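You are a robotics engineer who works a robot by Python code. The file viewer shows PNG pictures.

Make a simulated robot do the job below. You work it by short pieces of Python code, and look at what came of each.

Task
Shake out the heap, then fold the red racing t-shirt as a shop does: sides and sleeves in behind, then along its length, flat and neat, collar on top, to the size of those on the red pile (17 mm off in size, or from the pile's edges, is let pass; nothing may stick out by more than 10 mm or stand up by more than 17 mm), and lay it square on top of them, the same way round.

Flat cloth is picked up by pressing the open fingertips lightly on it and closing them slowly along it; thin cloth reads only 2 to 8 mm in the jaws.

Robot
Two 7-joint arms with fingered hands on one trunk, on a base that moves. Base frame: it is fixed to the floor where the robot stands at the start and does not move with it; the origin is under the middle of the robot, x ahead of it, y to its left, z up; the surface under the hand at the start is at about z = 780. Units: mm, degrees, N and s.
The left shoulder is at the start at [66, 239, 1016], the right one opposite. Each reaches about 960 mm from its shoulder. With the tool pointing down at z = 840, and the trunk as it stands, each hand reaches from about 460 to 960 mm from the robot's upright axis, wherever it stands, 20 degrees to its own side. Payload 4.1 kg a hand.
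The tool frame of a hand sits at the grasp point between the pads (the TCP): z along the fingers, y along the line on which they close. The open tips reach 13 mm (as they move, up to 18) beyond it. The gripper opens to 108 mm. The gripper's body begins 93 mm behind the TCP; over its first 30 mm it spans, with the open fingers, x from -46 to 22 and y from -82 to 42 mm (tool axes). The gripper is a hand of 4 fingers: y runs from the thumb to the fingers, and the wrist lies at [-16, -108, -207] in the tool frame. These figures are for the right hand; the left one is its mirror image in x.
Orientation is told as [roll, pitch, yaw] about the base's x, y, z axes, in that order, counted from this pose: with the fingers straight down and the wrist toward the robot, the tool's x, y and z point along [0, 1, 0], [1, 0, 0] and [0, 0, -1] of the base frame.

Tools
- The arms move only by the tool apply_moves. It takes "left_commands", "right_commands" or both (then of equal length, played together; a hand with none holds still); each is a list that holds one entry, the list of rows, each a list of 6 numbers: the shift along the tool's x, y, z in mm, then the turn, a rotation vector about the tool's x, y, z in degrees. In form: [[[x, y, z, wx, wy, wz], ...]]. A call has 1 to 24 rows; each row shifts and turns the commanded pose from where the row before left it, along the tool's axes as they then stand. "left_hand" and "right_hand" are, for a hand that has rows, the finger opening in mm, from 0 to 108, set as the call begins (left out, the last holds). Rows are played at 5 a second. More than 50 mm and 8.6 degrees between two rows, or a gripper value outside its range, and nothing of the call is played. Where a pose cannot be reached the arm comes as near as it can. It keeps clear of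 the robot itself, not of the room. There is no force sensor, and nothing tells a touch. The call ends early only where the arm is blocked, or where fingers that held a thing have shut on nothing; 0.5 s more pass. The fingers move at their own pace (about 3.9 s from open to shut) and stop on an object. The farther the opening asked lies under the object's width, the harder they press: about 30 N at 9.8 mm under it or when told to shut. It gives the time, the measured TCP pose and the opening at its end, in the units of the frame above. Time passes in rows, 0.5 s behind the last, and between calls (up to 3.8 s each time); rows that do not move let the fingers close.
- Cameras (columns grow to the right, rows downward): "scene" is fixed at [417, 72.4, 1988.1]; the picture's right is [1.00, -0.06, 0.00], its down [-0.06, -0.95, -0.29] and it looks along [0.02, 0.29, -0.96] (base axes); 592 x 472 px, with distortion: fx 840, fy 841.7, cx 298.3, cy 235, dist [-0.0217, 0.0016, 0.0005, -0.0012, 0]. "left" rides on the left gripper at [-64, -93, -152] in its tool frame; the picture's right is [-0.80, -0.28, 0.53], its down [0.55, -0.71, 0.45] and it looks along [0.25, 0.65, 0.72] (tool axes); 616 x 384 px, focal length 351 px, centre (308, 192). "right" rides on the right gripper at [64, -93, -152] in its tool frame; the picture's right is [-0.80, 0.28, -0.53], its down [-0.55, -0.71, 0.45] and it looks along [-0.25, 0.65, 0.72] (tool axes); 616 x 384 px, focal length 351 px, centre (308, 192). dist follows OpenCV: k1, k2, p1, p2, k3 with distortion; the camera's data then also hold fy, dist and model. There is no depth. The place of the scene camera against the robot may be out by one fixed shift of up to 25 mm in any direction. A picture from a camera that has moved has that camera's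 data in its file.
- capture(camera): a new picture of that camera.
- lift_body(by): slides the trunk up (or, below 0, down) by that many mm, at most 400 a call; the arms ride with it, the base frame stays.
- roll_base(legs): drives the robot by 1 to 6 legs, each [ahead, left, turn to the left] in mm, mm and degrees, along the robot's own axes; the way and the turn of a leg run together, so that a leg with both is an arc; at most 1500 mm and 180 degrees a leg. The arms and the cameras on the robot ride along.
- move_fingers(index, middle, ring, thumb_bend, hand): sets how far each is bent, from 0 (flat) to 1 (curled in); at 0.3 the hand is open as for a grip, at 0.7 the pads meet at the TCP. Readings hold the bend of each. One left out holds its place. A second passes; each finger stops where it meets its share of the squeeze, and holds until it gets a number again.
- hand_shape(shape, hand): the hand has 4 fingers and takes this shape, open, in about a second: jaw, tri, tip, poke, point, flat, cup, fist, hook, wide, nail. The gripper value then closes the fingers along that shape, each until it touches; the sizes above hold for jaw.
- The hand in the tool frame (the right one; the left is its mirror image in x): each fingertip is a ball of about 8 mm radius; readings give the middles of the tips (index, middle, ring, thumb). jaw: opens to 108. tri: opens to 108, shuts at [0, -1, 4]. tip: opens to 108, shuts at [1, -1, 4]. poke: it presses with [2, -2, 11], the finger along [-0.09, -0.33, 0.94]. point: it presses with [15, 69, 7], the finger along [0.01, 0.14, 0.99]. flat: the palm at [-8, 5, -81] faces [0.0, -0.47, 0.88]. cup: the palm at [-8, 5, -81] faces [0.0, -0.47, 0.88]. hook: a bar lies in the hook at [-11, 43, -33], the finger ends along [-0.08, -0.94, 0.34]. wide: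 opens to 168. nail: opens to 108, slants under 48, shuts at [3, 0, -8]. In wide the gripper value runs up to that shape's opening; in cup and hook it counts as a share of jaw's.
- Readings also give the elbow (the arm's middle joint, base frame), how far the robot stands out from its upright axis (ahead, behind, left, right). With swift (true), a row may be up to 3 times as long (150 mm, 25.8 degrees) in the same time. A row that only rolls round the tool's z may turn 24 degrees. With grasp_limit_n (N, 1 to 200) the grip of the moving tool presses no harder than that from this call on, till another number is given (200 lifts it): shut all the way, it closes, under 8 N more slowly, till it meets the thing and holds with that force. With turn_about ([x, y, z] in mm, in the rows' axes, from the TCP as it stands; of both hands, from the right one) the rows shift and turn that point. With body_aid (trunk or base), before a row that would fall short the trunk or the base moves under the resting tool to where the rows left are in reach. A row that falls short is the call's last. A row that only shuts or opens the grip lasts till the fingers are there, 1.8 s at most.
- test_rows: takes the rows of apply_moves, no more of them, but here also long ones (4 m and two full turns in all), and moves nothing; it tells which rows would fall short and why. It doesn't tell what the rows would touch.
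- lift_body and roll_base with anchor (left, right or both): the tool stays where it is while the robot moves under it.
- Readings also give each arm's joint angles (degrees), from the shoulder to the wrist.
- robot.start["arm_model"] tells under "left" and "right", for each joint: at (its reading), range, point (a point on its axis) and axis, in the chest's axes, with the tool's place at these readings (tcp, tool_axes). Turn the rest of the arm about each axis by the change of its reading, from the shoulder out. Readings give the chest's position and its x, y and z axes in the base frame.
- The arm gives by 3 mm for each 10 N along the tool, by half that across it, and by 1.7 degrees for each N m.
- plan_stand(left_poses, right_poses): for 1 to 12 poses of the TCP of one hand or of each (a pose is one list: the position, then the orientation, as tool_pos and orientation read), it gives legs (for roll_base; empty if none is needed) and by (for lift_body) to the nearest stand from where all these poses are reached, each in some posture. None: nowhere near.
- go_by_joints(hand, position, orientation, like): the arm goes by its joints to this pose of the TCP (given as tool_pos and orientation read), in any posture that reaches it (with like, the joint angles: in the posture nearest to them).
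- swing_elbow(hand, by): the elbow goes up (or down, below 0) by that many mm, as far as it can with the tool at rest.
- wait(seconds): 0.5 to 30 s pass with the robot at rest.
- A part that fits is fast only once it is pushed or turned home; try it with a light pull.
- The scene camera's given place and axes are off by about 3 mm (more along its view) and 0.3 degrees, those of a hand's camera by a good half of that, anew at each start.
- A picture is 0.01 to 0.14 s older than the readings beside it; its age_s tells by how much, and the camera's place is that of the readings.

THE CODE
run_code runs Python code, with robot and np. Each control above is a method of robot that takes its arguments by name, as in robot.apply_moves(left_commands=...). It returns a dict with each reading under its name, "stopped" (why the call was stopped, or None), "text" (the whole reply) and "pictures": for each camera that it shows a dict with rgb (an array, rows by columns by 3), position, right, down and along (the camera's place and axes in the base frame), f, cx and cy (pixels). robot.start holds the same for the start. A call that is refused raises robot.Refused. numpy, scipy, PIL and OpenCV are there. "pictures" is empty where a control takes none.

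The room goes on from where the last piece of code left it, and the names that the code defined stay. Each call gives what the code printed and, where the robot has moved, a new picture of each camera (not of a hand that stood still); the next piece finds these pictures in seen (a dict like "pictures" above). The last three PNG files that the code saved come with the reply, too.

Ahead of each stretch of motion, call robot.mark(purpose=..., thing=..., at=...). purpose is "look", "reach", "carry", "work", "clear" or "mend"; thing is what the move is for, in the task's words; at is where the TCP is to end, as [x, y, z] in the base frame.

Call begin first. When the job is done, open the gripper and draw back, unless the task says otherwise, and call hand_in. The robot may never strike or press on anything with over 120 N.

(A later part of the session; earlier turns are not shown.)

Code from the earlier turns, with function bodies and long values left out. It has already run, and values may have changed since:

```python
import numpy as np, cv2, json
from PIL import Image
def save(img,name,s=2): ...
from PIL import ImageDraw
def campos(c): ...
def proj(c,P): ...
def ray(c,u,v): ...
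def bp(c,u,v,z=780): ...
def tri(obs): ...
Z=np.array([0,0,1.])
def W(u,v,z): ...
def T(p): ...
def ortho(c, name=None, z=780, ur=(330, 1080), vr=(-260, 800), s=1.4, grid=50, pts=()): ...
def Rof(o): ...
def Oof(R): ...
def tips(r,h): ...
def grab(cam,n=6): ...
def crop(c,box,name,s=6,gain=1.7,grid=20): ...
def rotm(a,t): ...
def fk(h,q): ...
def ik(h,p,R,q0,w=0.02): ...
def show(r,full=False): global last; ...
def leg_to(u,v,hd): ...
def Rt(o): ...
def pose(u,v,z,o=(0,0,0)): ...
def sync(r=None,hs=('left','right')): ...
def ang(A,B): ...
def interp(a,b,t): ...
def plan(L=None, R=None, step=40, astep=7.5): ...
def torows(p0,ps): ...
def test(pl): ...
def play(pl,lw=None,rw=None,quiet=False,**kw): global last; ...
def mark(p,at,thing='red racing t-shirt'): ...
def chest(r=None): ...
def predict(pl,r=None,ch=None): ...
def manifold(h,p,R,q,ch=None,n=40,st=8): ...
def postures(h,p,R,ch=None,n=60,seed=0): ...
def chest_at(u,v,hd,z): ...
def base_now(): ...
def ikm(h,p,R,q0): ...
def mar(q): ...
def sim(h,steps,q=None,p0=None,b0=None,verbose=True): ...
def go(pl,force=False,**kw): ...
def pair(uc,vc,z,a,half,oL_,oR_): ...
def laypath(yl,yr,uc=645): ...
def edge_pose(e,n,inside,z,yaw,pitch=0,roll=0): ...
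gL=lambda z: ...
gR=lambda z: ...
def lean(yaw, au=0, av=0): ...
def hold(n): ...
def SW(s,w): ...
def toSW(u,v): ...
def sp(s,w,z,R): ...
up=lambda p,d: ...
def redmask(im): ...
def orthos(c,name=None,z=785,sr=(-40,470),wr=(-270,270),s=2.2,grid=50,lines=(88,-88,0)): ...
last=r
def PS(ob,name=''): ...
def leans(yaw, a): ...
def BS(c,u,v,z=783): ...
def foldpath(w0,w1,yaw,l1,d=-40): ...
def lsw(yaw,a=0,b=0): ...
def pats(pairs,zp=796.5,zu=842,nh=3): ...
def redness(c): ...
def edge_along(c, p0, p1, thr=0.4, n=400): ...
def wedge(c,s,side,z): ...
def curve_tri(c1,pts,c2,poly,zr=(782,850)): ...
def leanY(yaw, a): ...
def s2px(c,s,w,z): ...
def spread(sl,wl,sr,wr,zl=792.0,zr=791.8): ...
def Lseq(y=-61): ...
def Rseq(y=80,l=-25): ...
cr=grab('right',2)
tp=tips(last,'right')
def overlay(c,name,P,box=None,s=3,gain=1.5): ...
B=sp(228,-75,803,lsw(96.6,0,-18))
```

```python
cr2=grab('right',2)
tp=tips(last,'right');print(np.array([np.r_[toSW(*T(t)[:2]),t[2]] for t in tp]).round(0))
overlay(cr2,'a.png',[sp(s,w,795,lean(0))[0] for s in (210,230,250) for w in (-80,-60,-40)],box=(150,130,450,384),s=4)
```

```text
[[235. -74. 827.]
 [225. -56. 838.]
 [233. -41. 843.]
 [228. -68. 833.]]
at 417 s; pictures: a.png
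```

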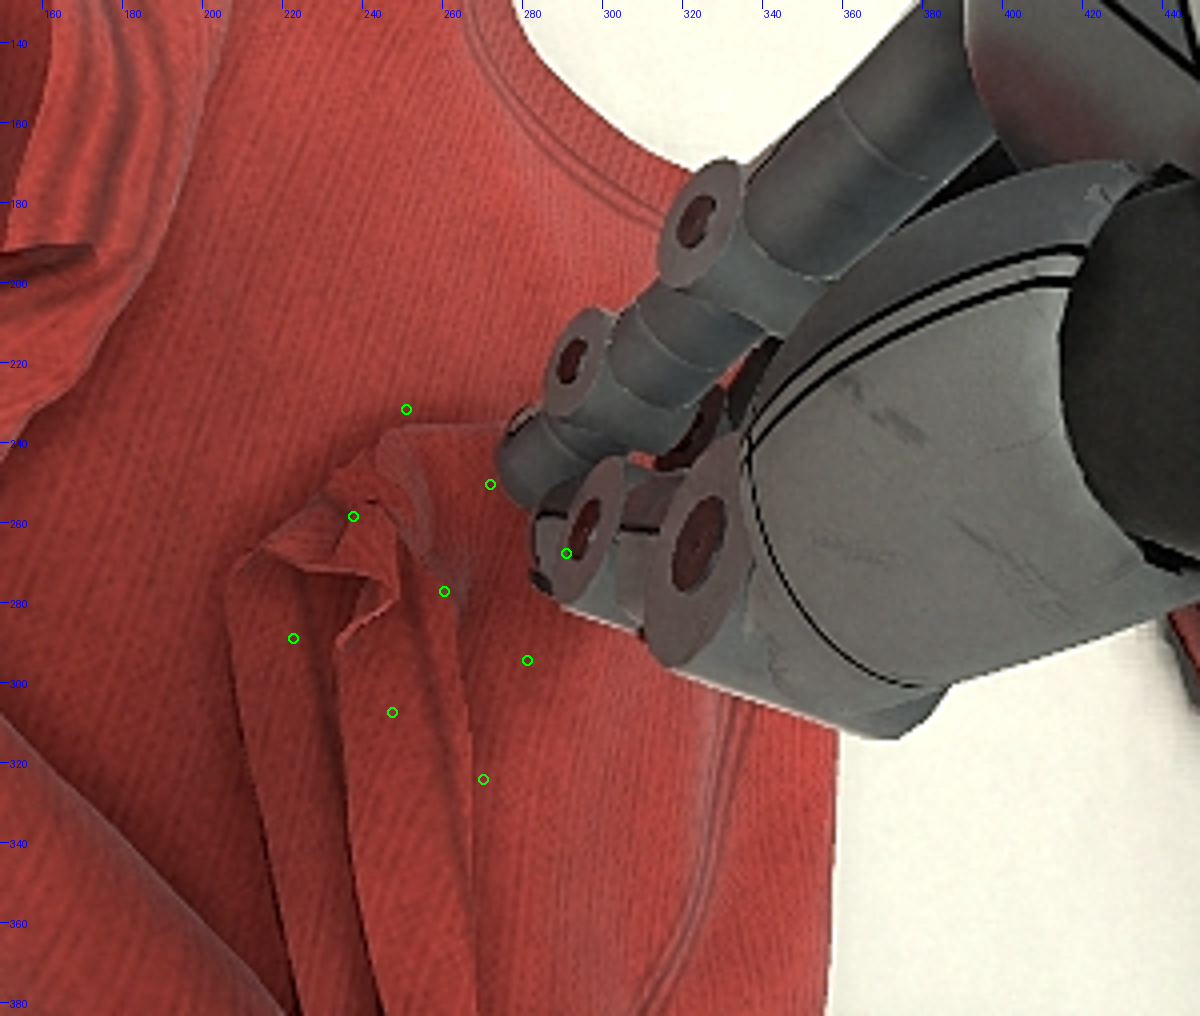

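```python
B=sp(233,-60,801,lsw(96.6,0,-3))
mark('mend',B)
go(plan(R=[up(B,26)],step=4,astep=4),rw=28,quiet=True)
go(plan(R=[up(B,10),B],step=[16,5]),quiet=True)
r=play({'right':[B]*6},rw=0,quiet=True)
r=play(plan(R=[sp(234,-52,832,lsw(96.6,0,-3))],step=11))
```

```text
t=424.2 stopped=None
 left: uvz=[446.6  98.2 831.1] rpy_t=[ 21.6  -3.2 -75.7] w=0.0 q=[71.1, 20.4, -98.5, 127.4, 17.2, -56.8, 37.4] el=[ 357.  537. 1055.]
 right: uvz=[618.2 127.8 832.4] rpy_t=[-3.  -0.  96.6] w=0.0 q=[52.5, 70.0, -68.9, 100.8, -75.5, 41.7, 132.3] el=[ 517. -281. 1120.]
 base uv=[ 37. 123.] hd=21.8 chest z=1166.6
 err {'right': [-0.2, 0.4, 0.4]}
at 424 s; pictures: scene, right
```

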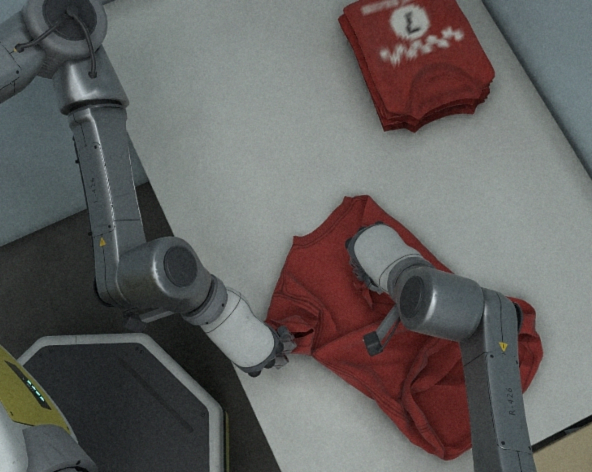

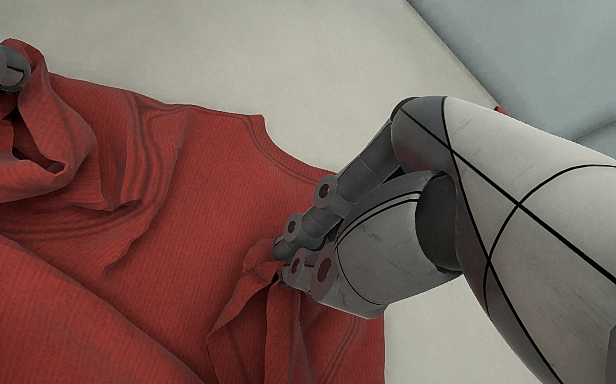

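```python
wp=[]
for a in [35,60,90,120,145,165]:
    t=np.radians(a);f=a/165;d=-(104+18*f)*np.cos(t)
    wp.append(sp(258+0.2*d,45+0.975*d,797+110*np.sin(t),lsw(96.6,0,-3+5*f)))
sim('right',[(p,None) for p in wp])
mark('mend',wp[-1])
r=go(plan(R=wp,step=30))
sc=grab('scene',4);cl=grab('left',2);cr=grab('right',2)
orthos(sc,'a.png',sr=(-80,400),wr=(-300,230),s=2.3)
```

```text
r [629. 135. 860.] q [ 55.  69. -68.  98. -72.  46. 132.] el [ 524. -273. 1128.] vmax -273 marg 40 err 0.0
  r [660. 145. 892.] q [ 59.  68. -67.  93. -68.  51. 130.] el [ 536. -256. 1136.] vmax -256 marg 42 err 0.0
  r [712. 162. 907.] q [ 62.  62. -66.  80. -65.  57. 124.] el [ 554. -219. 1133.] vmax -219 marg 48 err 0.0
  r [767. 181. 892.] q [ 65.  54. -66.  63. -62.  62. 115.] el [ 571. -167. 1117.] vmax -167 marg 53 err 0.0
  r [805. 193. 860.] q [ 65.  46. -67.  47. -60.  65. 107.] el [ 578. -117. 1096.] vmax -117 marg 45 err 0.0
  r [823. 199. 825.] q [ 65.  39. -67.  34. -58.  68.  99.] el [ 577.  -76. 1077.] vmax -76 marg 32 err 0.0
t=427.4 stopped=None
 left: uvz=[446.4  98.  831.2] rpy_t=[ 21.6  -3.2 -75.7] w=0.0 q=[71.1, 20.3, -98.5, 127.5, 17.2, -57.0, 37.4] el=[ 358.  536. 1055.]
 right: uvz=[823.4 199.6 825.6] rpy_t=[ 1.8 -0.2 96.6] w=0.0 q=[64.9, 40.4, -67.0, 37.0, -58.3, 66.4, 100.7] el=[ 577.  -86. 1079.]
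 base uv=[ 37. 123.] hd=21.8 chest z=1166.6
 err {'right': [-0.1, 0.5, 0.1]}
at 427 s; pictures: scene, right, a.png
```

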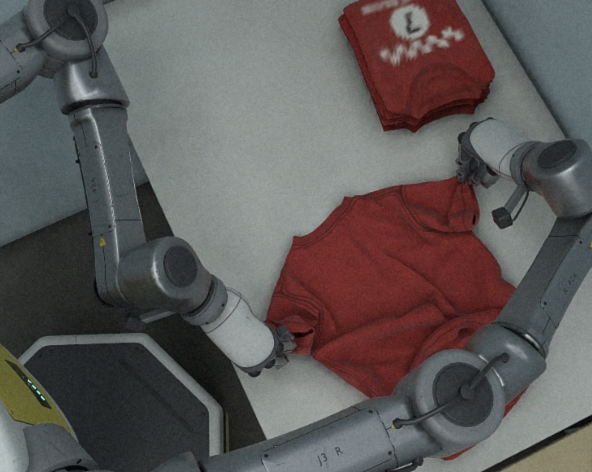

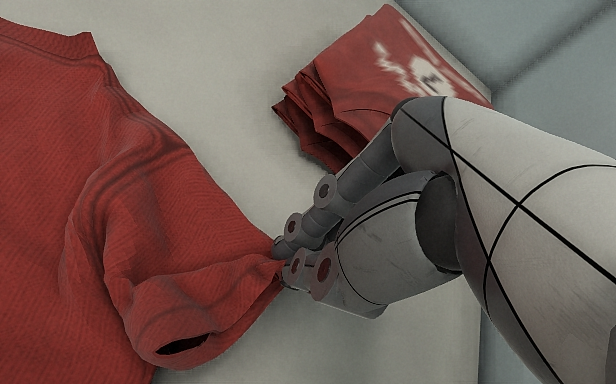

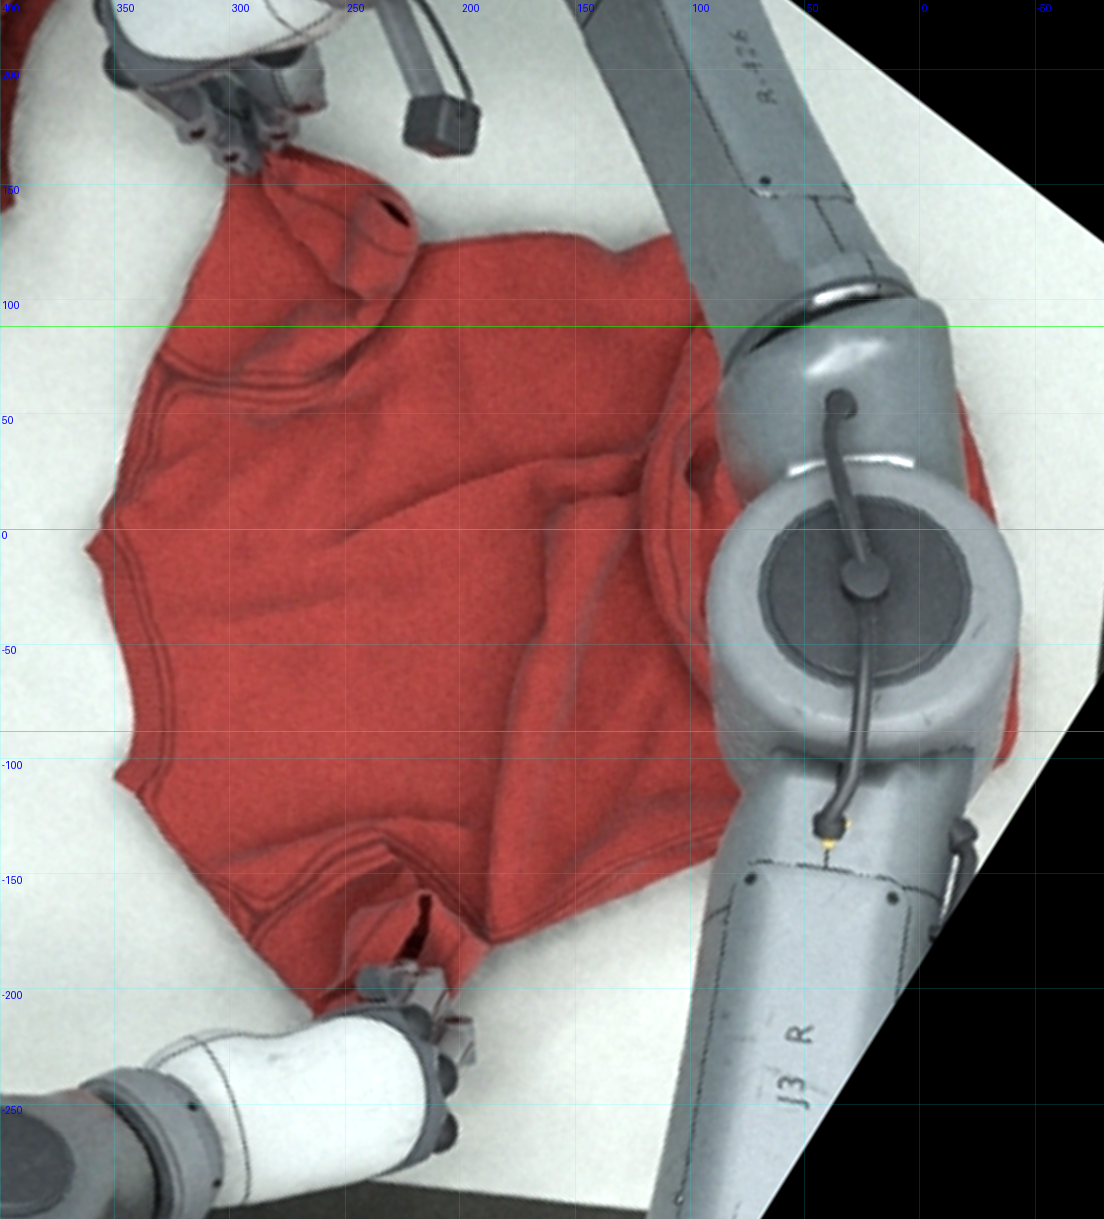

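```python
L1=sp(226,-236,812,lsw(-76,0,-26));R1=sp(284,168,810,lsw(96.6,0,2))
L2=sp(228,-256,822,lsw(-76,0,-24));R2=sp(286,184,820,lsw(96.6,0,0))
L3=sp(270,-215,865,lsw(-70,0,-8));R3=sp(305,150,865,lsw(96.6,0,0))
sim('left',[(p,None) for p in (L1,L2,L3)]);sim('right',[(p,None) for p in (R1,R2,R3)])
mark('mend',L1)
go(plan(L=[L1],R=[R1],step=10),quiet=True)
play(hold(4),lw=36,rw=36,quiet=True)
r=go(plan(L=[L2,up(L2,25),L3],R=[R2,up(R2,25),R3],step=[10,15,25]))
sc=grab('scene',4);cl=grab('left',2);cr=grab('right',2)
orthos(sc,'a.png',sr=(-80,400),wr=(-300,230),s=2.3)
```

```text
l [437.  98. 812.] q [  67.   19. -102.  126.    9.  -58.   37.] el [ 348.  534. 1030.] vmax 534 marg 18 err 0.0
  l [416.  98. 822.] q [  68.   19. -101.  130.   11.  -61.   38.] el [ 350.  535. 1035.] vmax 535 marg 14 err 0.0
  l [452. 144. 865.] q [ 77.  30. -93. 130.  39. -48.  38.] el [ 350.  583. 1118.] vmax 583 marg 13 err 0.0
  r [831. 202. 810.] q [ 66.  35. -67.  26. -57.  69.  95.] el [ 575.  -53. 1069.] vmax -53 marg 24 err 0.0
  r [847. 206. 820.] q [ 67.  33. -68.  21. -56.  69.  92.] el [ 576.  -36. 1075.] vmax -36 marg 19 err 0.0
  r [811. 221. 865.] q [ 67.  42. -68.  44. -60.  64. 107.] el [ 581.  -92. 1099.] vmax -92 marg 42 err 0.0
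t=433.5 stopped=None
 left: uvz=[450.8 145.3 864.9] rpy_t=[  7.9  -1.8 -70. ] w=36.4 q=[77.1, 29.8, -93.5, 130.7, 37.7, -49.1, 38.4] el=[ 349.  583. 1117.]
 right: uvz=[810.1 221.5 865.5] rpy_t=[ 0.1  0.  96.6] w=35.6 q=[67.3, 43.6, -67.6, 46.4, -60.6, 63.8, 108.3] el=[ 581. -100. 1102.]
 base uv=[ 37. 123.] hd=21.8 chest z=1167.6
 err {'left': [-1.6, 0.8, -0.1], 'right': [-0.9, 0.3, 0.5]}
at 434 s; pictures: scene, right, left, a.png
```

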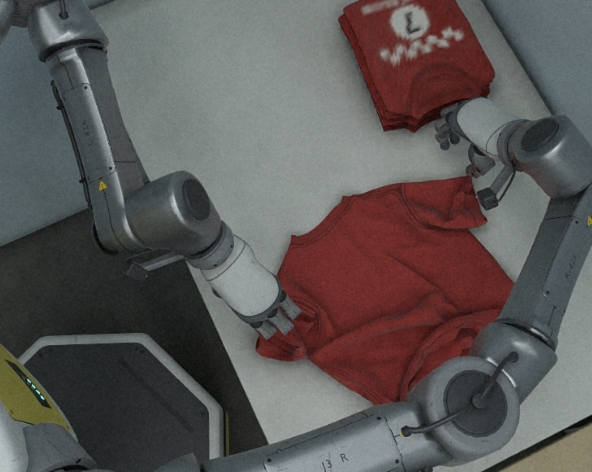

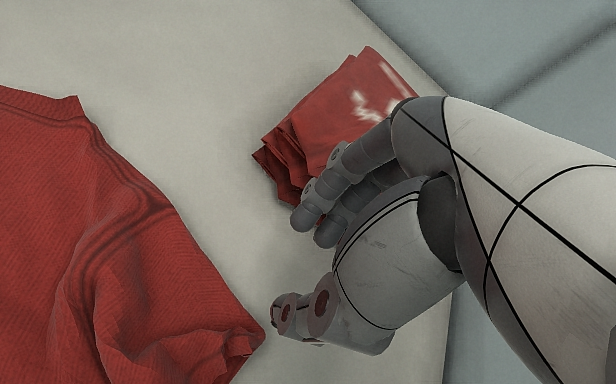

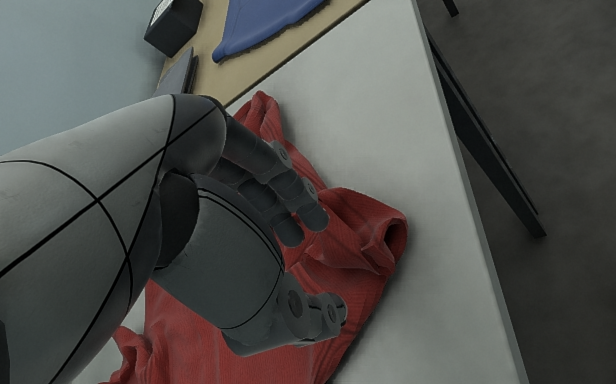

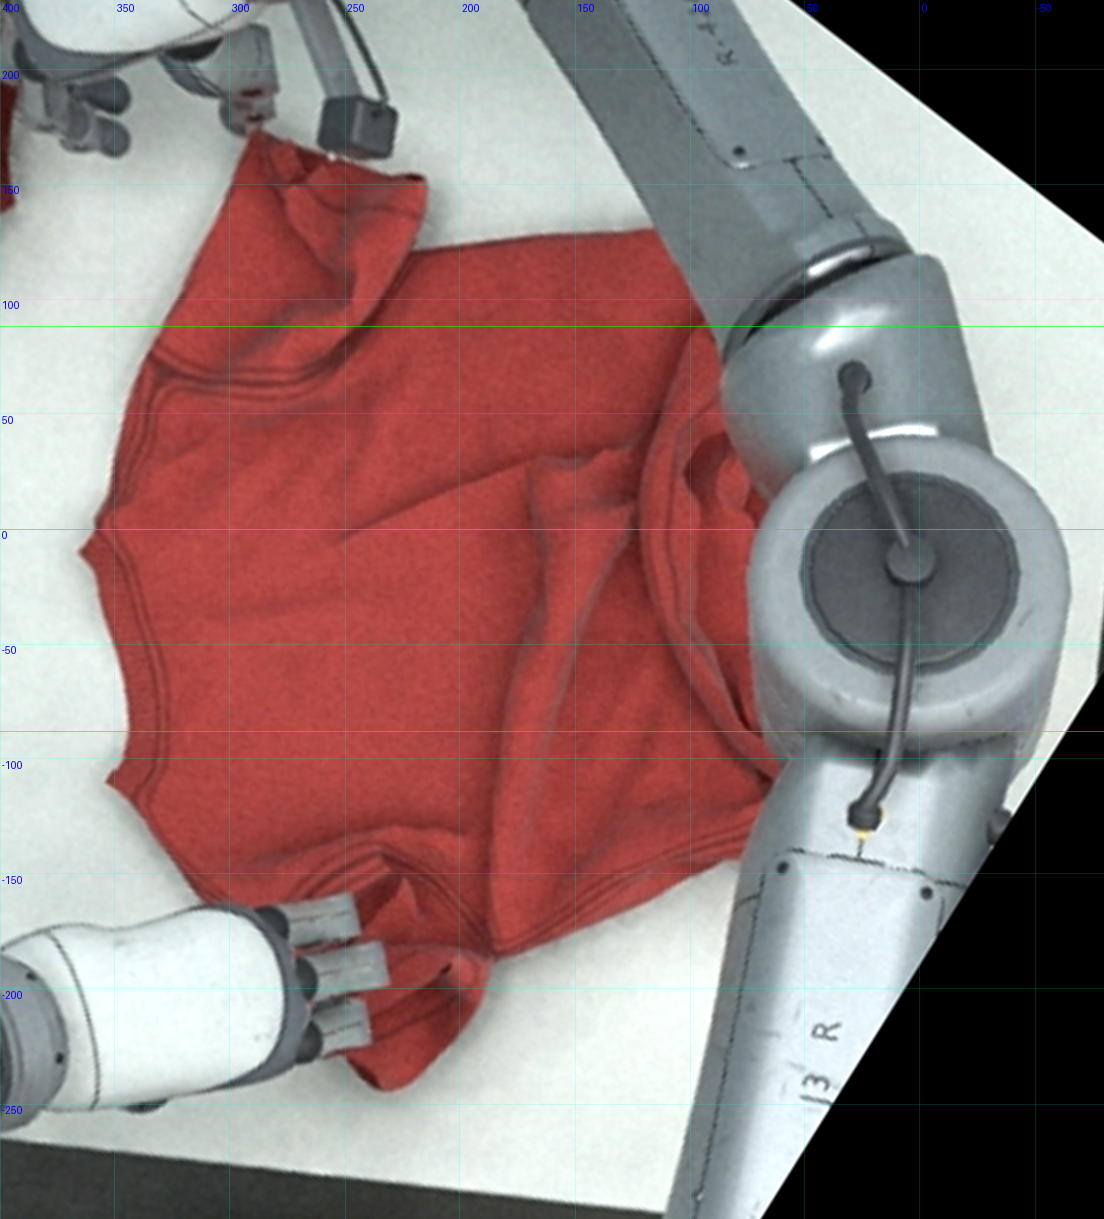

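```python
PS([(sc,404,183),(cr,170,208)],'far shoulder')
LA=sp(293,-158,792.3,lean(-64));RA=sp(328,62,792.5,lean(92))
def pair(uc,vc,z,ang_=0,a=0,d=226,yL=-71,yR=85):
    t=np.radians(ang_);e=np.array([np.cos(t),np.sin(t)])*d/2
    return pose(uc-e[0],vc-e[1],z,lean(yL+ang_,0,a)),pose(uc+e[0],vc+e[1],z,lean(yR+ang_,0,a))
b0=tuple(base_now());bH=(*b0[:3],1400)
seq=[(pair(625,150,900,10),None),(pair(640,60,1040,3),None),((pair(640,60,1272,3)),bH),(pair(640,130,1320,3),None),(pair(640,-10,1240,3),None),(pair(650,-140,1200,3),None),(pair(648,-20,1080,3),None),(pair(646,60,1000,3),None),(pair(646,60,1000,3),b0),(pair(645,250,797,3),None)]
print(T(LA[0]),T(RA[0]))
_=sim('left',[(LA,None)]+[(p[0],b) for p,b in seq])
_=sim('right',[(RA,None)]+[(p[1],b) for p,b in seq])
```

```text
far shoulder [327.8  75.2] [734.  235.3 802.1] [[-0.0, 0.4], [0.8, -0.3]]
[506.37051794 173.89815054 792.3       ] [720.88972611 233.95237045 792.5       ]
  l [506. 174. 792.] q [ 74.  29. -96. 114.  49. -37.  31.] el [ 346.  581. 1097.] vmax 585 marg 22 err 0.0
  l [514. 130. 900.] q [ 85.  27. -89. 119.  57. -44.  39.] el [ 373.  555. 1168.] vmax 574 marg 25 err 0.0
  l [ 527.   54. 1040.] q [101.  21. -77. 111.  84. -48.  27.] el [ 393.  486. 1271.] vmax 539 marg 26 err 0.0
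  l [ 527.   54. 1272.] q [101.  21. -77. 111.  84. -48.  27.] el [ 394.  486. 1503.] vmax 486 marg 33 err 0.0
  l [ 527.  124. 1320.] q [101.  32. -72. 115.  94. -51.  18.] el [ 363.  545. 1526.] vmax 545 marg 29 err 0.0
  l [ 527.  -16. 1240.] q [101.  11. -79. 104.  78. -47.  31.] el [ 412.  421. 1480.] vmax 517 marg 31 err 0.0
  l [ 537. -146. 1200.] q [104. -10. -80.  81.  79. -45.  29.] el [ 408.  286. 1448.] vmax 377 marg 13 err 0.0
  l [ 535.  -26. 1080.] q [ 88.   3. -93.  96.  61. -39.  34.] el [ 415.  399. 1373.] vmax 399 marg 16 err 0.0
  l [ 533.   54. 1000.] q [ 79.  10. -99.  98.  53. -34.  31.] el [ 395.  463. 1321.] vmax 463 marg 28 err 0.0
  l [ 533.   54. 1000.] q [101.  20. -84. 110.  80. -42.  28.] el [ 396.  481. 1265.] vmax 481 marg 34 err 0.0
  l [532. 244. 797.] q [  80.   36. -100.  112.   66.  -28.   12.] el [ 334.  612. 1145.] vmax 612 marg 29 err 0.0
  r [721. 234. 792.] q [ 59.  48. -71.  68. -69.  47. 125.] el [ 565. -147. 1069.] vmax -117 marg 47 err 0.0
  r [736. 170. 900.] q [ 63.  59. -67.  74. -64.  58. 122.] el [ 561. -201. 1128.] vmax -167 marg 48 err 0.0
  r [ 753.   66. 1040.] q [ 69.  75. -62.  77. -58.  68. 126.] el [ 528. -272. 1204.] vmax -218 marg 46 err 0.0
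  r [ 753.   66. 1272.] q [ 69.  75. -62.  77. -58.  68. 126.] el [ 528. -272. 1437.] vmax -272 marg 46 err 0.0
  r [ 753.  136. 1320.] q [ 78.  68. -64.  74. -60.  70. 134.] el [ 554. -220. 1456.] vmax -220 marg 38 err 0.0
  r [ 753.   -4. 1240.] q [ 61.  81. -61.  78. -54.  67. 117.] el [ 498. -311. 1429.] vmax -247 marg 42 err 0.0
  r [ 763. -134. 1200.] q [ 50.  87. -59.  69. -45.  71.  98.] el [ 460. -350. 1423.] vmax -328 marg 44 err 0.0
  r [ 761.  -14. 1080.] q [ 49.  73. -64.  72. -53.  56. 104.] el [ 501. -302. 1355.] vmax -302 marg 48 err 0.0
  r [ 759.   66. 1000.] q [ 49.  61. -68.  67. -57.  49. 107.] el [ 526. -246. 1303.] vmax -246 marg 62 err 0.0
  r [ 759.   66. 1000.] q [ 67.  74. -66.  77. -57.  64. 123.] el [ 529. -270. 1192.] vmax -252 marg 49 err 0.0
  r [758. 256. 797.] q [ 63.  43. -73.  58. -65.  47. 124.] el [ 573. -111. 1074.] vmax -111 marg 46 err 0.0
at 434 s; pictures: none, as the robot has not moved
```

```python
for cz in (1230,1270,1310):
    bH=(*b0[:3],cz)
    seq=[(pair(625,150,900,10),None),(pair(640,60,1040,3),None),(pair(640,60,1040+cz-1168,3),bH),(pair(640,60,1270,3),None),(pair(640,130,1300,3),None),(pair(640,-10,1240,3),None),(pair(650,-140,1200,3),None),(pair(648,-20,1080,3),None),(pair(646,60,1000,3),None),(pair(645,250,797,3),None)]
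    q1,r1=sim('left',[(LA,None)]+[(p[0],b) for p,b in seq],verbose=False)
    q2,r2=sim('right',[(RA,None)]+[(p[1],b) for p,b in seq],verbose=False)
    print(cz,np.array(r1)[:,0].round(),np.array(r1)[:,2].round(),q1.round());print('   ',np.array(r2)[:,0].round(),np.array(r2)[:,2].round(),q2.round())
```

```text
1230 [0. 0. 0. 0. 0. 0. 0. 0. 0. 0. 0.] [22. 25. 26. 33. 34. 41. 38. 19. 23. 35. 33.] [  75.   32. -104.  106.   61.  -24.   12.]
    [0. 0. 0. 0. 0. 0. 0. 0. 0. 0. 0.] [47. 48. 46. 46. 30. 30. 30. 26. 32. 50. 49.] [ 58.  39. -73.  51. -64.  45. 117.]
1270 [0. 0. 0. 0. 0. 0. 0. 0. 0. 0. 0.] [22. 25. 26. 33. 34. 37. 37. 18. 21. 34. 35.] [  73.   29. -107.  101.   58.  -20.   13.]
    [0. 0. 0. 0. 0. 0. 0. 0. 0. 0. 0.] [47. 48. 46. 46. 34. 34. 34. 31. 36. 53. 43.] [ 56.  35. -73.  45. -62.  44. 111.]
1310 [0. 0. 0. 0. 0. 0. 0. 0. 0. 0. 0.] [22. 25. 26. 33. 34. 33. 35. 16. 20. 32. 37.] [  71.   26. -110.   95.   56.  -16.   13.]
    [0. 0. 0. 0. 0. 0. 0. 0. 0. 0. 0.] [47. 48. 46. 46. 39. 37. 38. 35. 40. 56. 35.] [ 54.  30. -72.  37. -60.  44. 104.]
at 434 s; pictures: none, as the robot has not moved
```

```python
LA=sp(291,-157,792.3,lean(-64));RA=sp(322,62,792.5,lean(92))
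mark('reach',up(LA,42))
r=go(plan(L=[up(LA,42)],R=[up(RA,42)],step=25))
sc=grab('scene',3);cl=grab('left',2);cr=grab('right',2)
overlay(cl,'a.png',tips(last,'left')-Z*46,box=(200,130,500,384),s=3.5)
overlay(cr,'b.png',tips(last,'right')-Z*46,box=(120,130,420,384),s=3.5)
```

```text
t=435.5 stopped=None
 left: uvz=[506.4 172.7 833.9] rpy_t=[  0.3   0.  -63.9] w=36.4 q=[78.4, 30.6, -94.0, 119.1, 51.6, -40.0, 32.6] el=[ 349.  586. 1126.]
 right: uvz=[721.6 228.3 834.9] rpy_t=[ 0.2  0.  92. ] w=35.6 q=[62.3, 51.8, -70.6, 72.6, -69.0, 49.1, 128.7] el=[ 569. -162. 1097.]
 base uv=[ 37. 123.] hd=21.8 chest z=1167.6
 err {'left': [-1.2, 0.7, -0.4], 'right': [-0.0, 0.3, 0.4]}
at 436 s; pictures: scene, right, left, a.png, b.png
```

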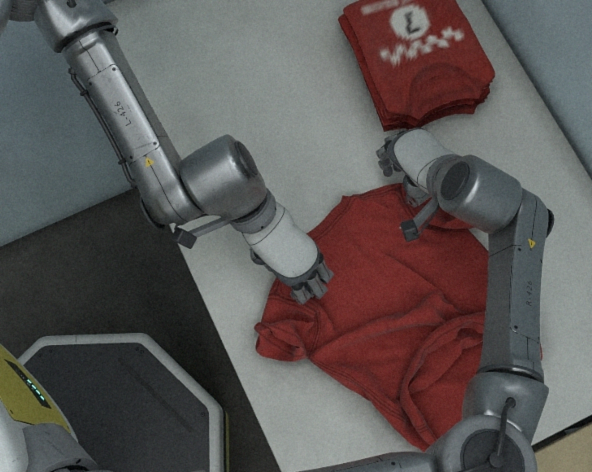

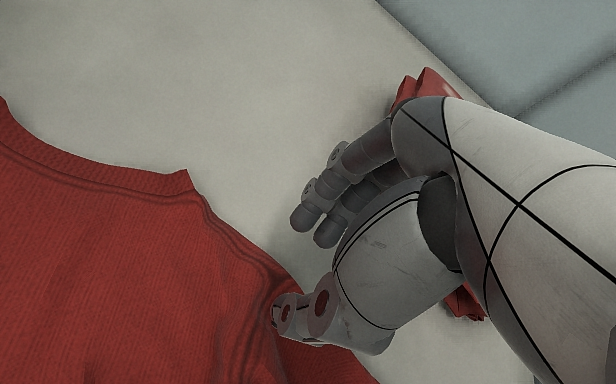

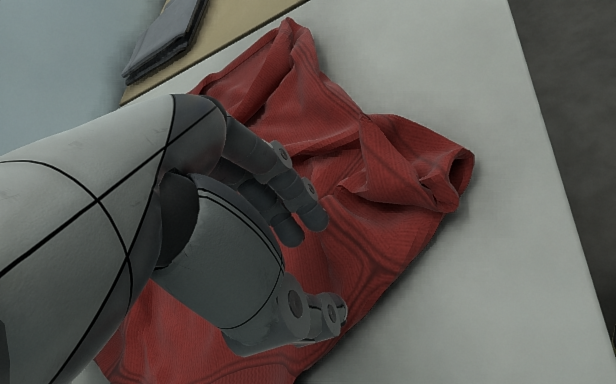

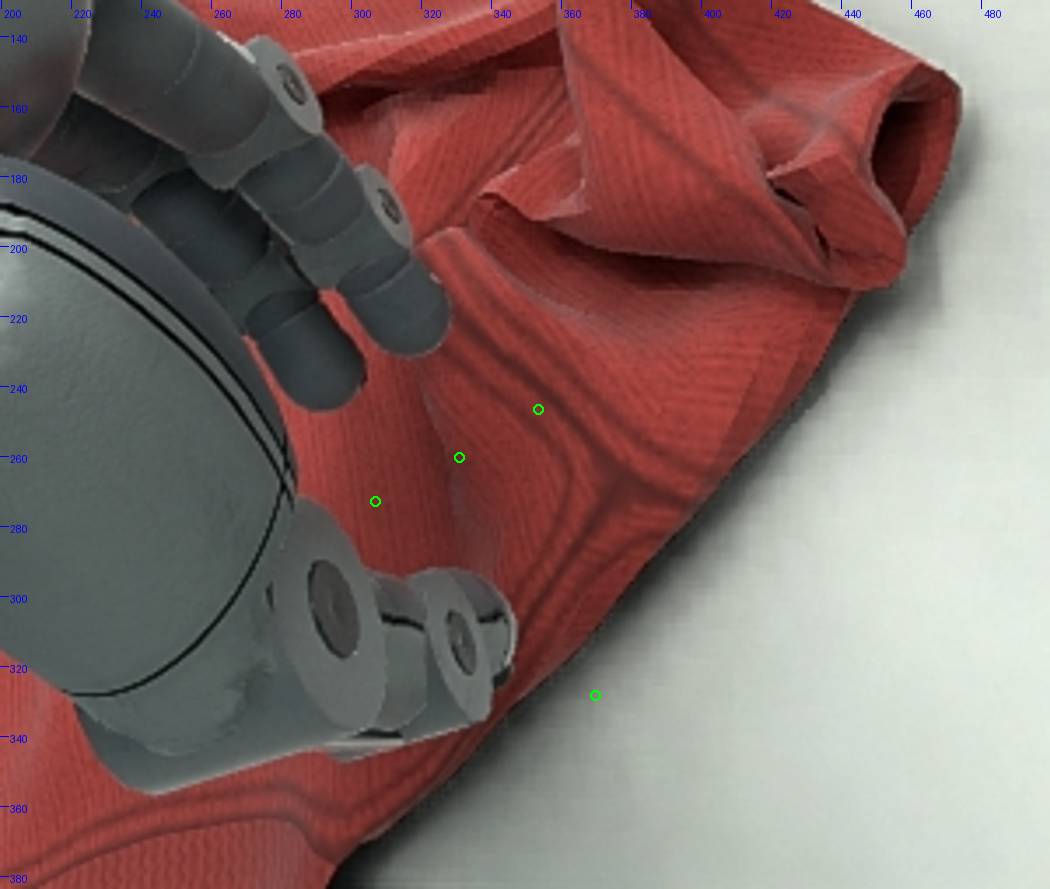

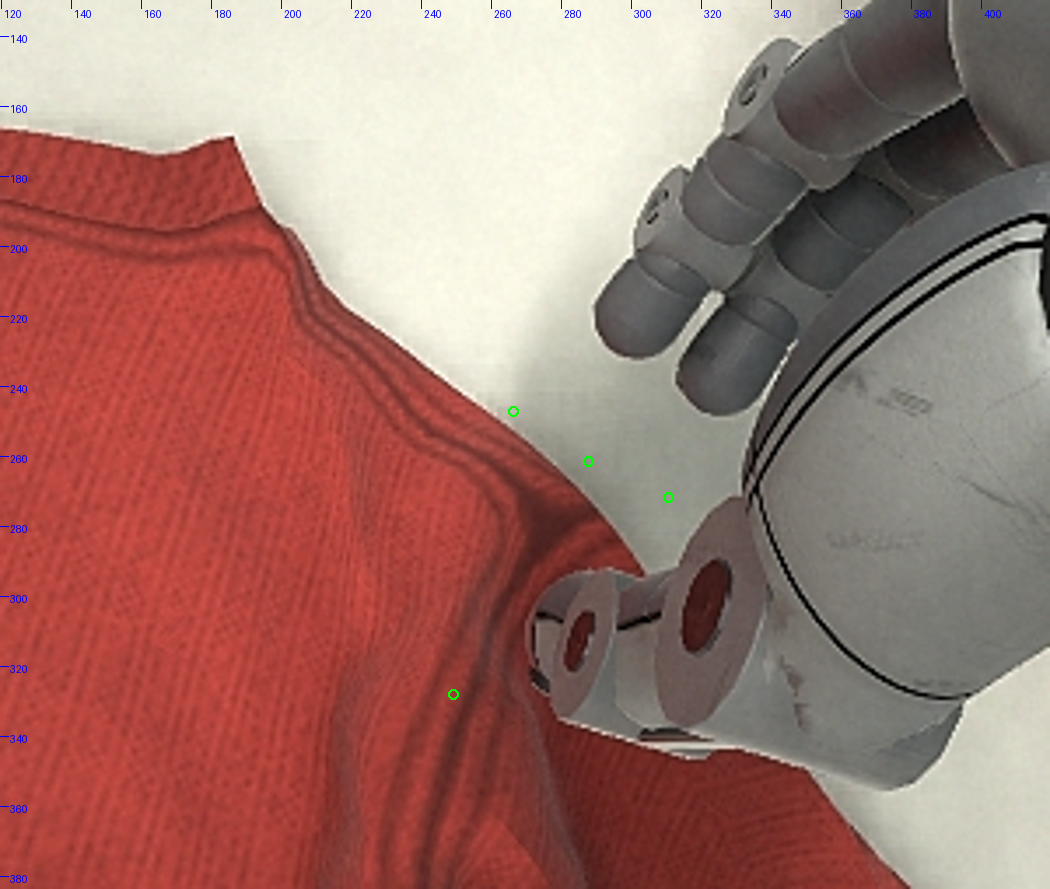

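```python
mark('reach',LA)
go(plan(L=[up(LA,10),LA],R=[up(RA,10),RA],step=[17,4]),quiet=True)
play(hold(7),lw=0,rw=0,quiet=True)
mark('work',up(LA,50))
L1=sp(288,-157,845,lean(-64));R1=sp(319,63,845,lean(92))
r=go(plan(L=[L1],R=[R1],step=13))
```

```text
t=442.6 stopped=None
 left: uvz=[506.5 169.3 845. ] rpy_t=[  0.3   0.  -63.9] w=0.0 q=[79.8, 30.6, -93.7, 119.6, 52.5, -40.1, 33.4] el=[ 351.  584. 1136.]
 right: uvz=[722.3 225.8 845.7] rpy_t=[ 0.1  0.  92. ] w=0.0 q=[62.9, 52.6, -70.5, 73.3, -68.7, 49.7, 129.1] el=[ 569. -165. 1104.]
 base uv=[ 37. 123.] hd=21.8 chest z=1168.2
 err {'left': [-1.4, 0.2, 0.0], 'right': [-0.6, 0.6, 0.7]}
at 443 s; pictures: scene, right, left
```

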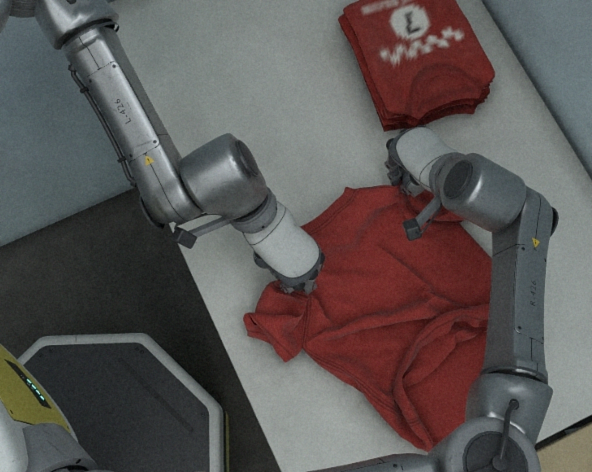

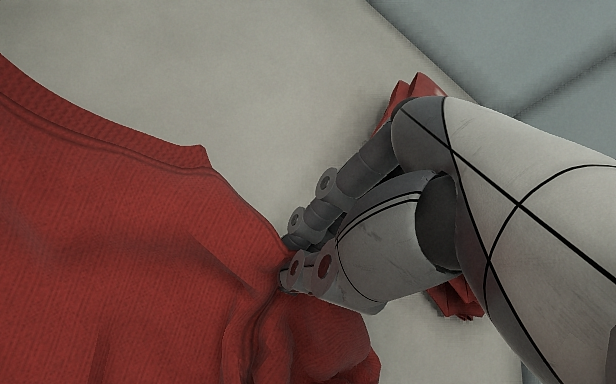

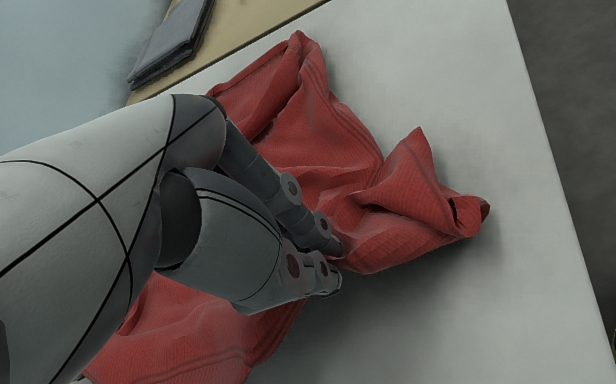

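```python
P1=pair(625,140,960,10,yL=-76,yR=80);P2=pair(640,50,1170,3,yL=-74,yR=84)
mark('work',up(P2[0],100))
r=go(plan(L=[P1[0],P2[0]],R=[P1[1],P2[1]],step=32),quiet=True)
r=robot.lift_body(by=100);show(r);sync()
```

```text
t=448.9 stopped=None
 left: uvz=[ 526.4   44.8 1268.5] rpy_t=[ -0.2  -0.1 -71.1] w=0.0 q=[113.1, 24.1, -68.4, 103.9, 105.5, -53.3, 15.2] el=[ 368.  471. 1457.]
 right: uvz=[ 751.2   55.3 1268.9] rpy_t=[ 0.1 -0.1 87.3] w=0.0 q=[81.2, 76.6, -61.2, 72.8, -55.8, 80.1, 131.4] el=[ 525. -263. 1362.]
 base uv=[ 37. 123.] hd=21.8 chest z=1268.5
at 449 s; pictures: scene, right, left
```

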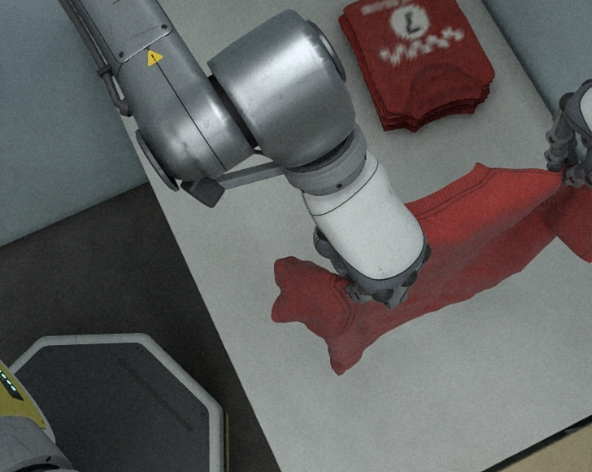

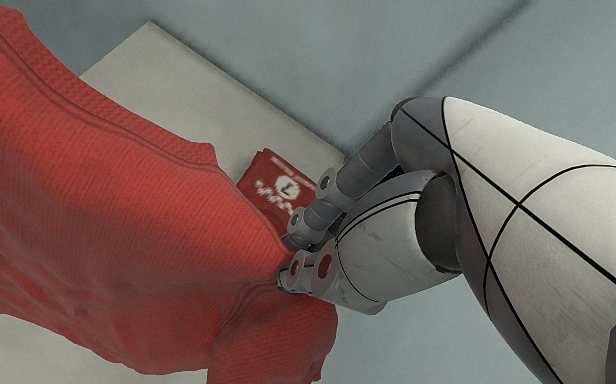

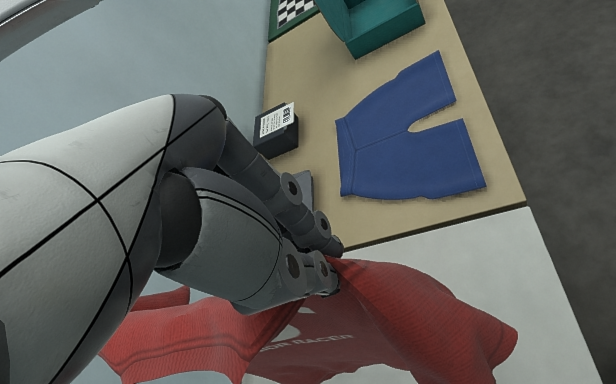

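```python
def pr(v,z,a=0,u=639): return pair(u,v,z,3,a,d=225,yL=-74,yR=84)
seq=[pr(85,1320),pr(85,1320),pr(20,1225),pr(90,1330),pr(20,1225),pr(90,1330),pr(90,1330),pr(20,1225),pr(20,1225),pr(90,1330),pr(20,1225),pr(50,1280),pr(50,1280)]
pl={'left':[p[0] for p in seq],'right':[p[1] for p in seq]}
mark('work',seq[-1][0])
r=go(pl,swift=True)
r=robot.wait(seconds=1.0)
sc=grab('scene',1);cl=grab('left',1);cr=grab('right',1)
Image.fromarray(np.clip(np.vstack([cl['rgb'],cr['rgb']])*1.5,0,255).astype(np.uint8)).resize((1232,1536),Image.BICUBIC).save('b.png')
```

```text
t=454.7 stopped=None
 left: uvz=[ 524.8   47.5 1281.4] rpy_t=[  0.3   0.3 -71. ] w=0.0 q=[114.4, 24.8, -67.7, 103.5, 107.1, -54.3, 14.7] el=[ 364.  471. 1466.]
 right: uvz=[ 750.2   60.2 1281.5] rpy_t=[-0.2  0.  86.7] w=0.0 q=[82.2, 75.8, -59.7, 72.3, -57.2, 81.3, 133.3] el=[ 528. -257. 1365.]
 base uv=[ 37. 123.] hd=21.8 chest z=1268.0
 err {'left': [-1.9, 3.4, 1.4], 'right': [-1.2, 4.3, 1.5]}
at 458 s; pictures: scene, right, left, b.png
```

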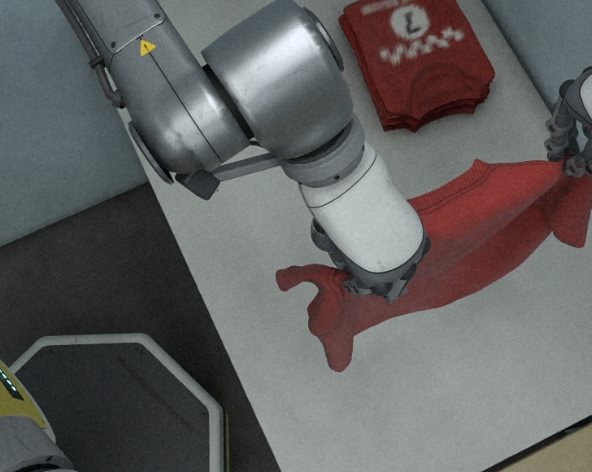

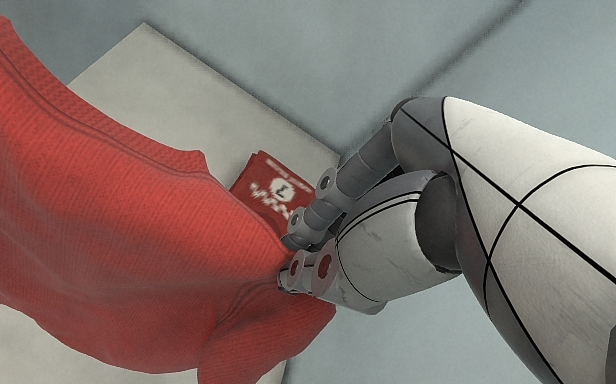

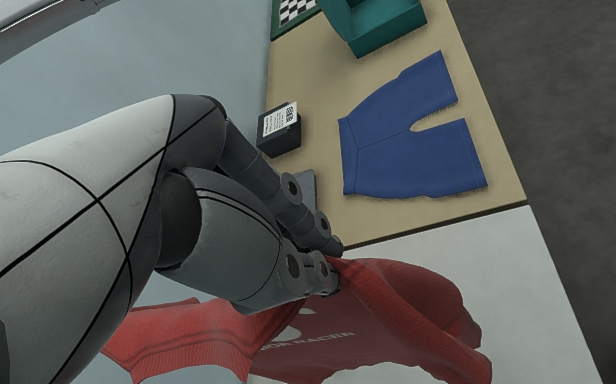

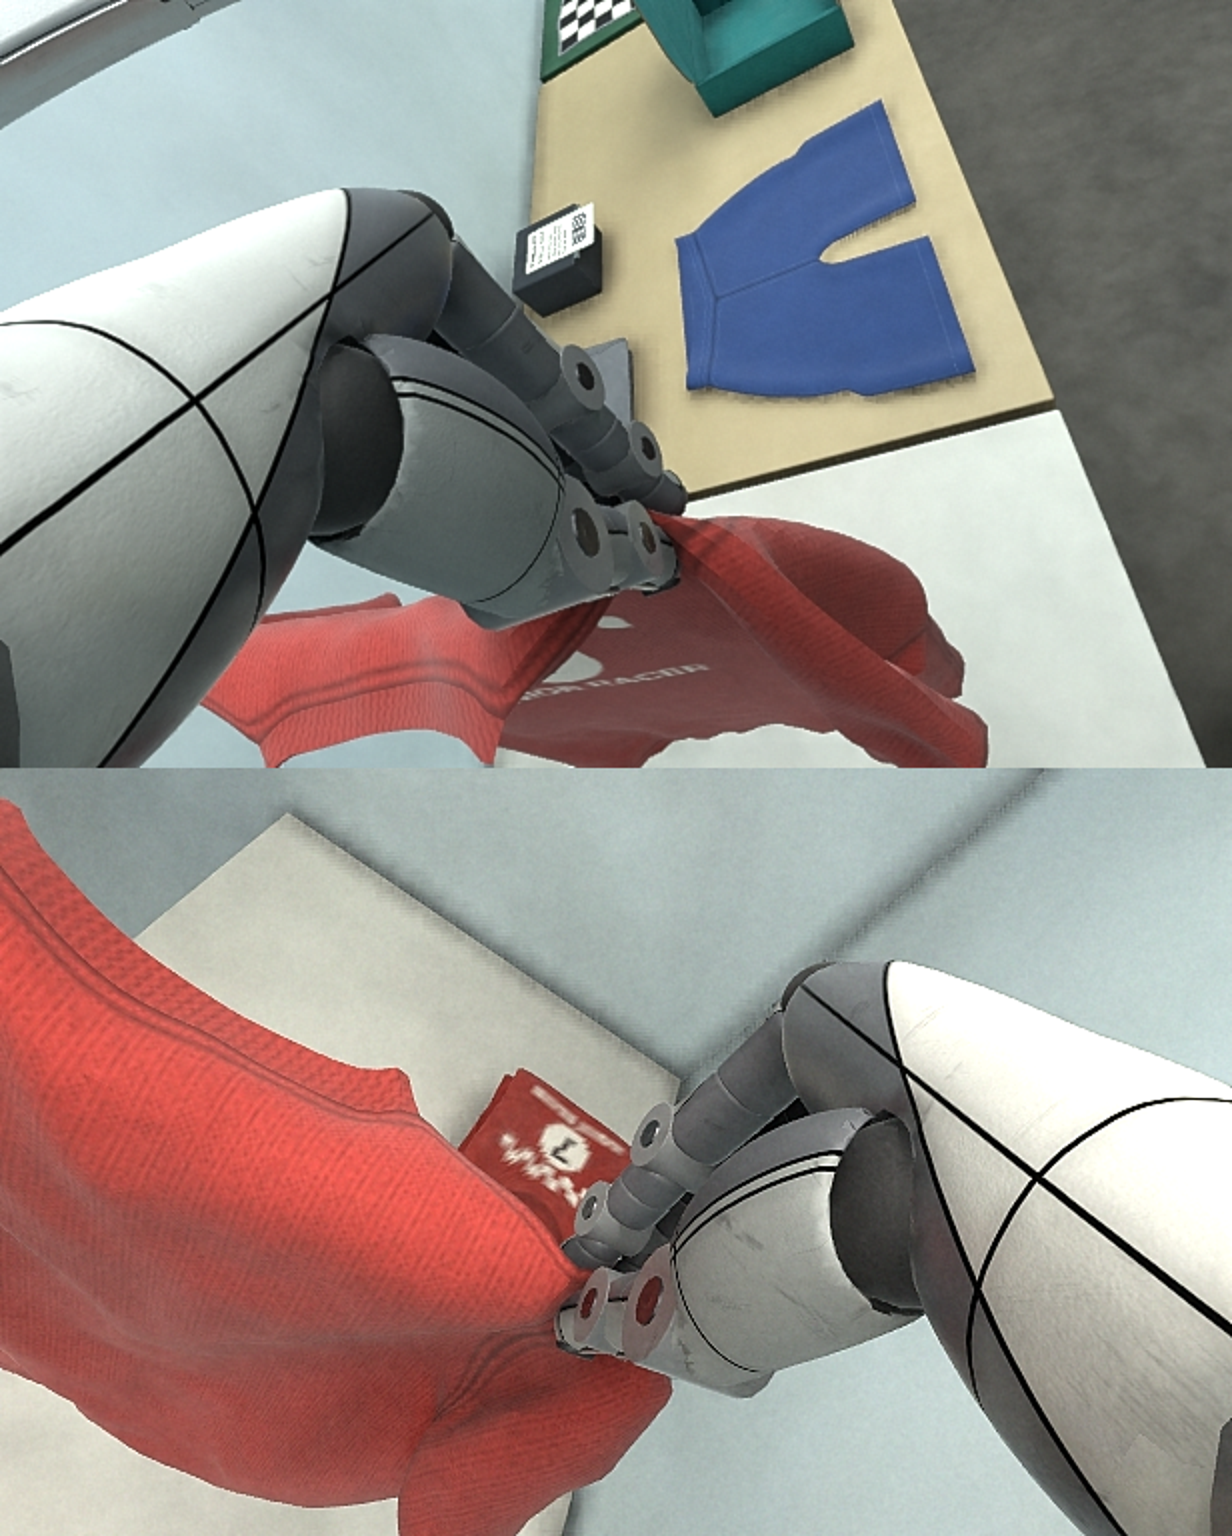

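```python
sc=grab('scene',3);cl=grab('left',2);cr=grab('right',2)
crop(sc,(260,220,480,390),'a.png',s=5,gain=2.2,grid=10)
crop(cl,(300,230,520,384),'b.png',s=5,gain=2.2,grid=10)
crop(sc,(460,130,592,300),'c.png',s=5,gain=2.2,grid=10)
for nm,c,p in [('s1',sc,(278,278)),('s2',sc,(310,335)),('s3',sc,(340,370)),('s4',sc,(583,245)),('s5',sc,(450,305)),('l1',cl,(490,365)),('l2',cl,(480,335)),('l3',cl,(440,280)),('r1',cr,(160,368)),('r2',cr,(335,310))]:
    print(nm,[T(bp(c,*p,z)).round(0)[:2].tolist() for z in (1220,1160,1100,1000,870)])
```

```text
s1 [[465.0, 85.0], [470.0, 99.0], [475.0, 114.0], [484.0, 137.0], [494.0, 168.0]]
s2 [[469.0, 23.0], [474.0, 33.0], [480.0, 42.0], [488.0, 58.0], [500.0, 78.0]]
s3 [[480.0, -18.0], [486.0, -11.0], [492.0, -5.0], [502.0, 5.0], [516.0, 18.0]]
s4 [[743.0, -11.0], [770.0, -4.0], [797.0, 2.0], [841.0, 14.0], [899.0, 28.0]]
s5 [[600.0, -7.0], [615.0, -1.0], [631.0, 6.0], [657.0, 18.0], [690.0, 33.0]]
l1 [[461.0, 95.0], [468.0, 90.0], [476.0, 85.0], [489.0, 76.0], [505.0, 65.0]]
l2 [[462.0, 81.0], [470.0, 72.0], [478.0, 63.0], [491.0, 47.0], [508.0, 27.0]]
l3 [[476.0, 49.0], [488.0, 31.0], [500.0, 13.0], [520.0, -18.0], [545.0, -57.0]]
r1 [[716.0, 3.0], [727.0, 11.0], [737.0, 19.0], [755.0, 34.0], [778.0, 52.0]]
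r2 [[815.0, 77.0], [853.0, 107.0], [891.0, 136.0], [954.0, 185.0], [1036.0, 249.0]]
at 458 s; pictures: a.png, b.png, c.png
```

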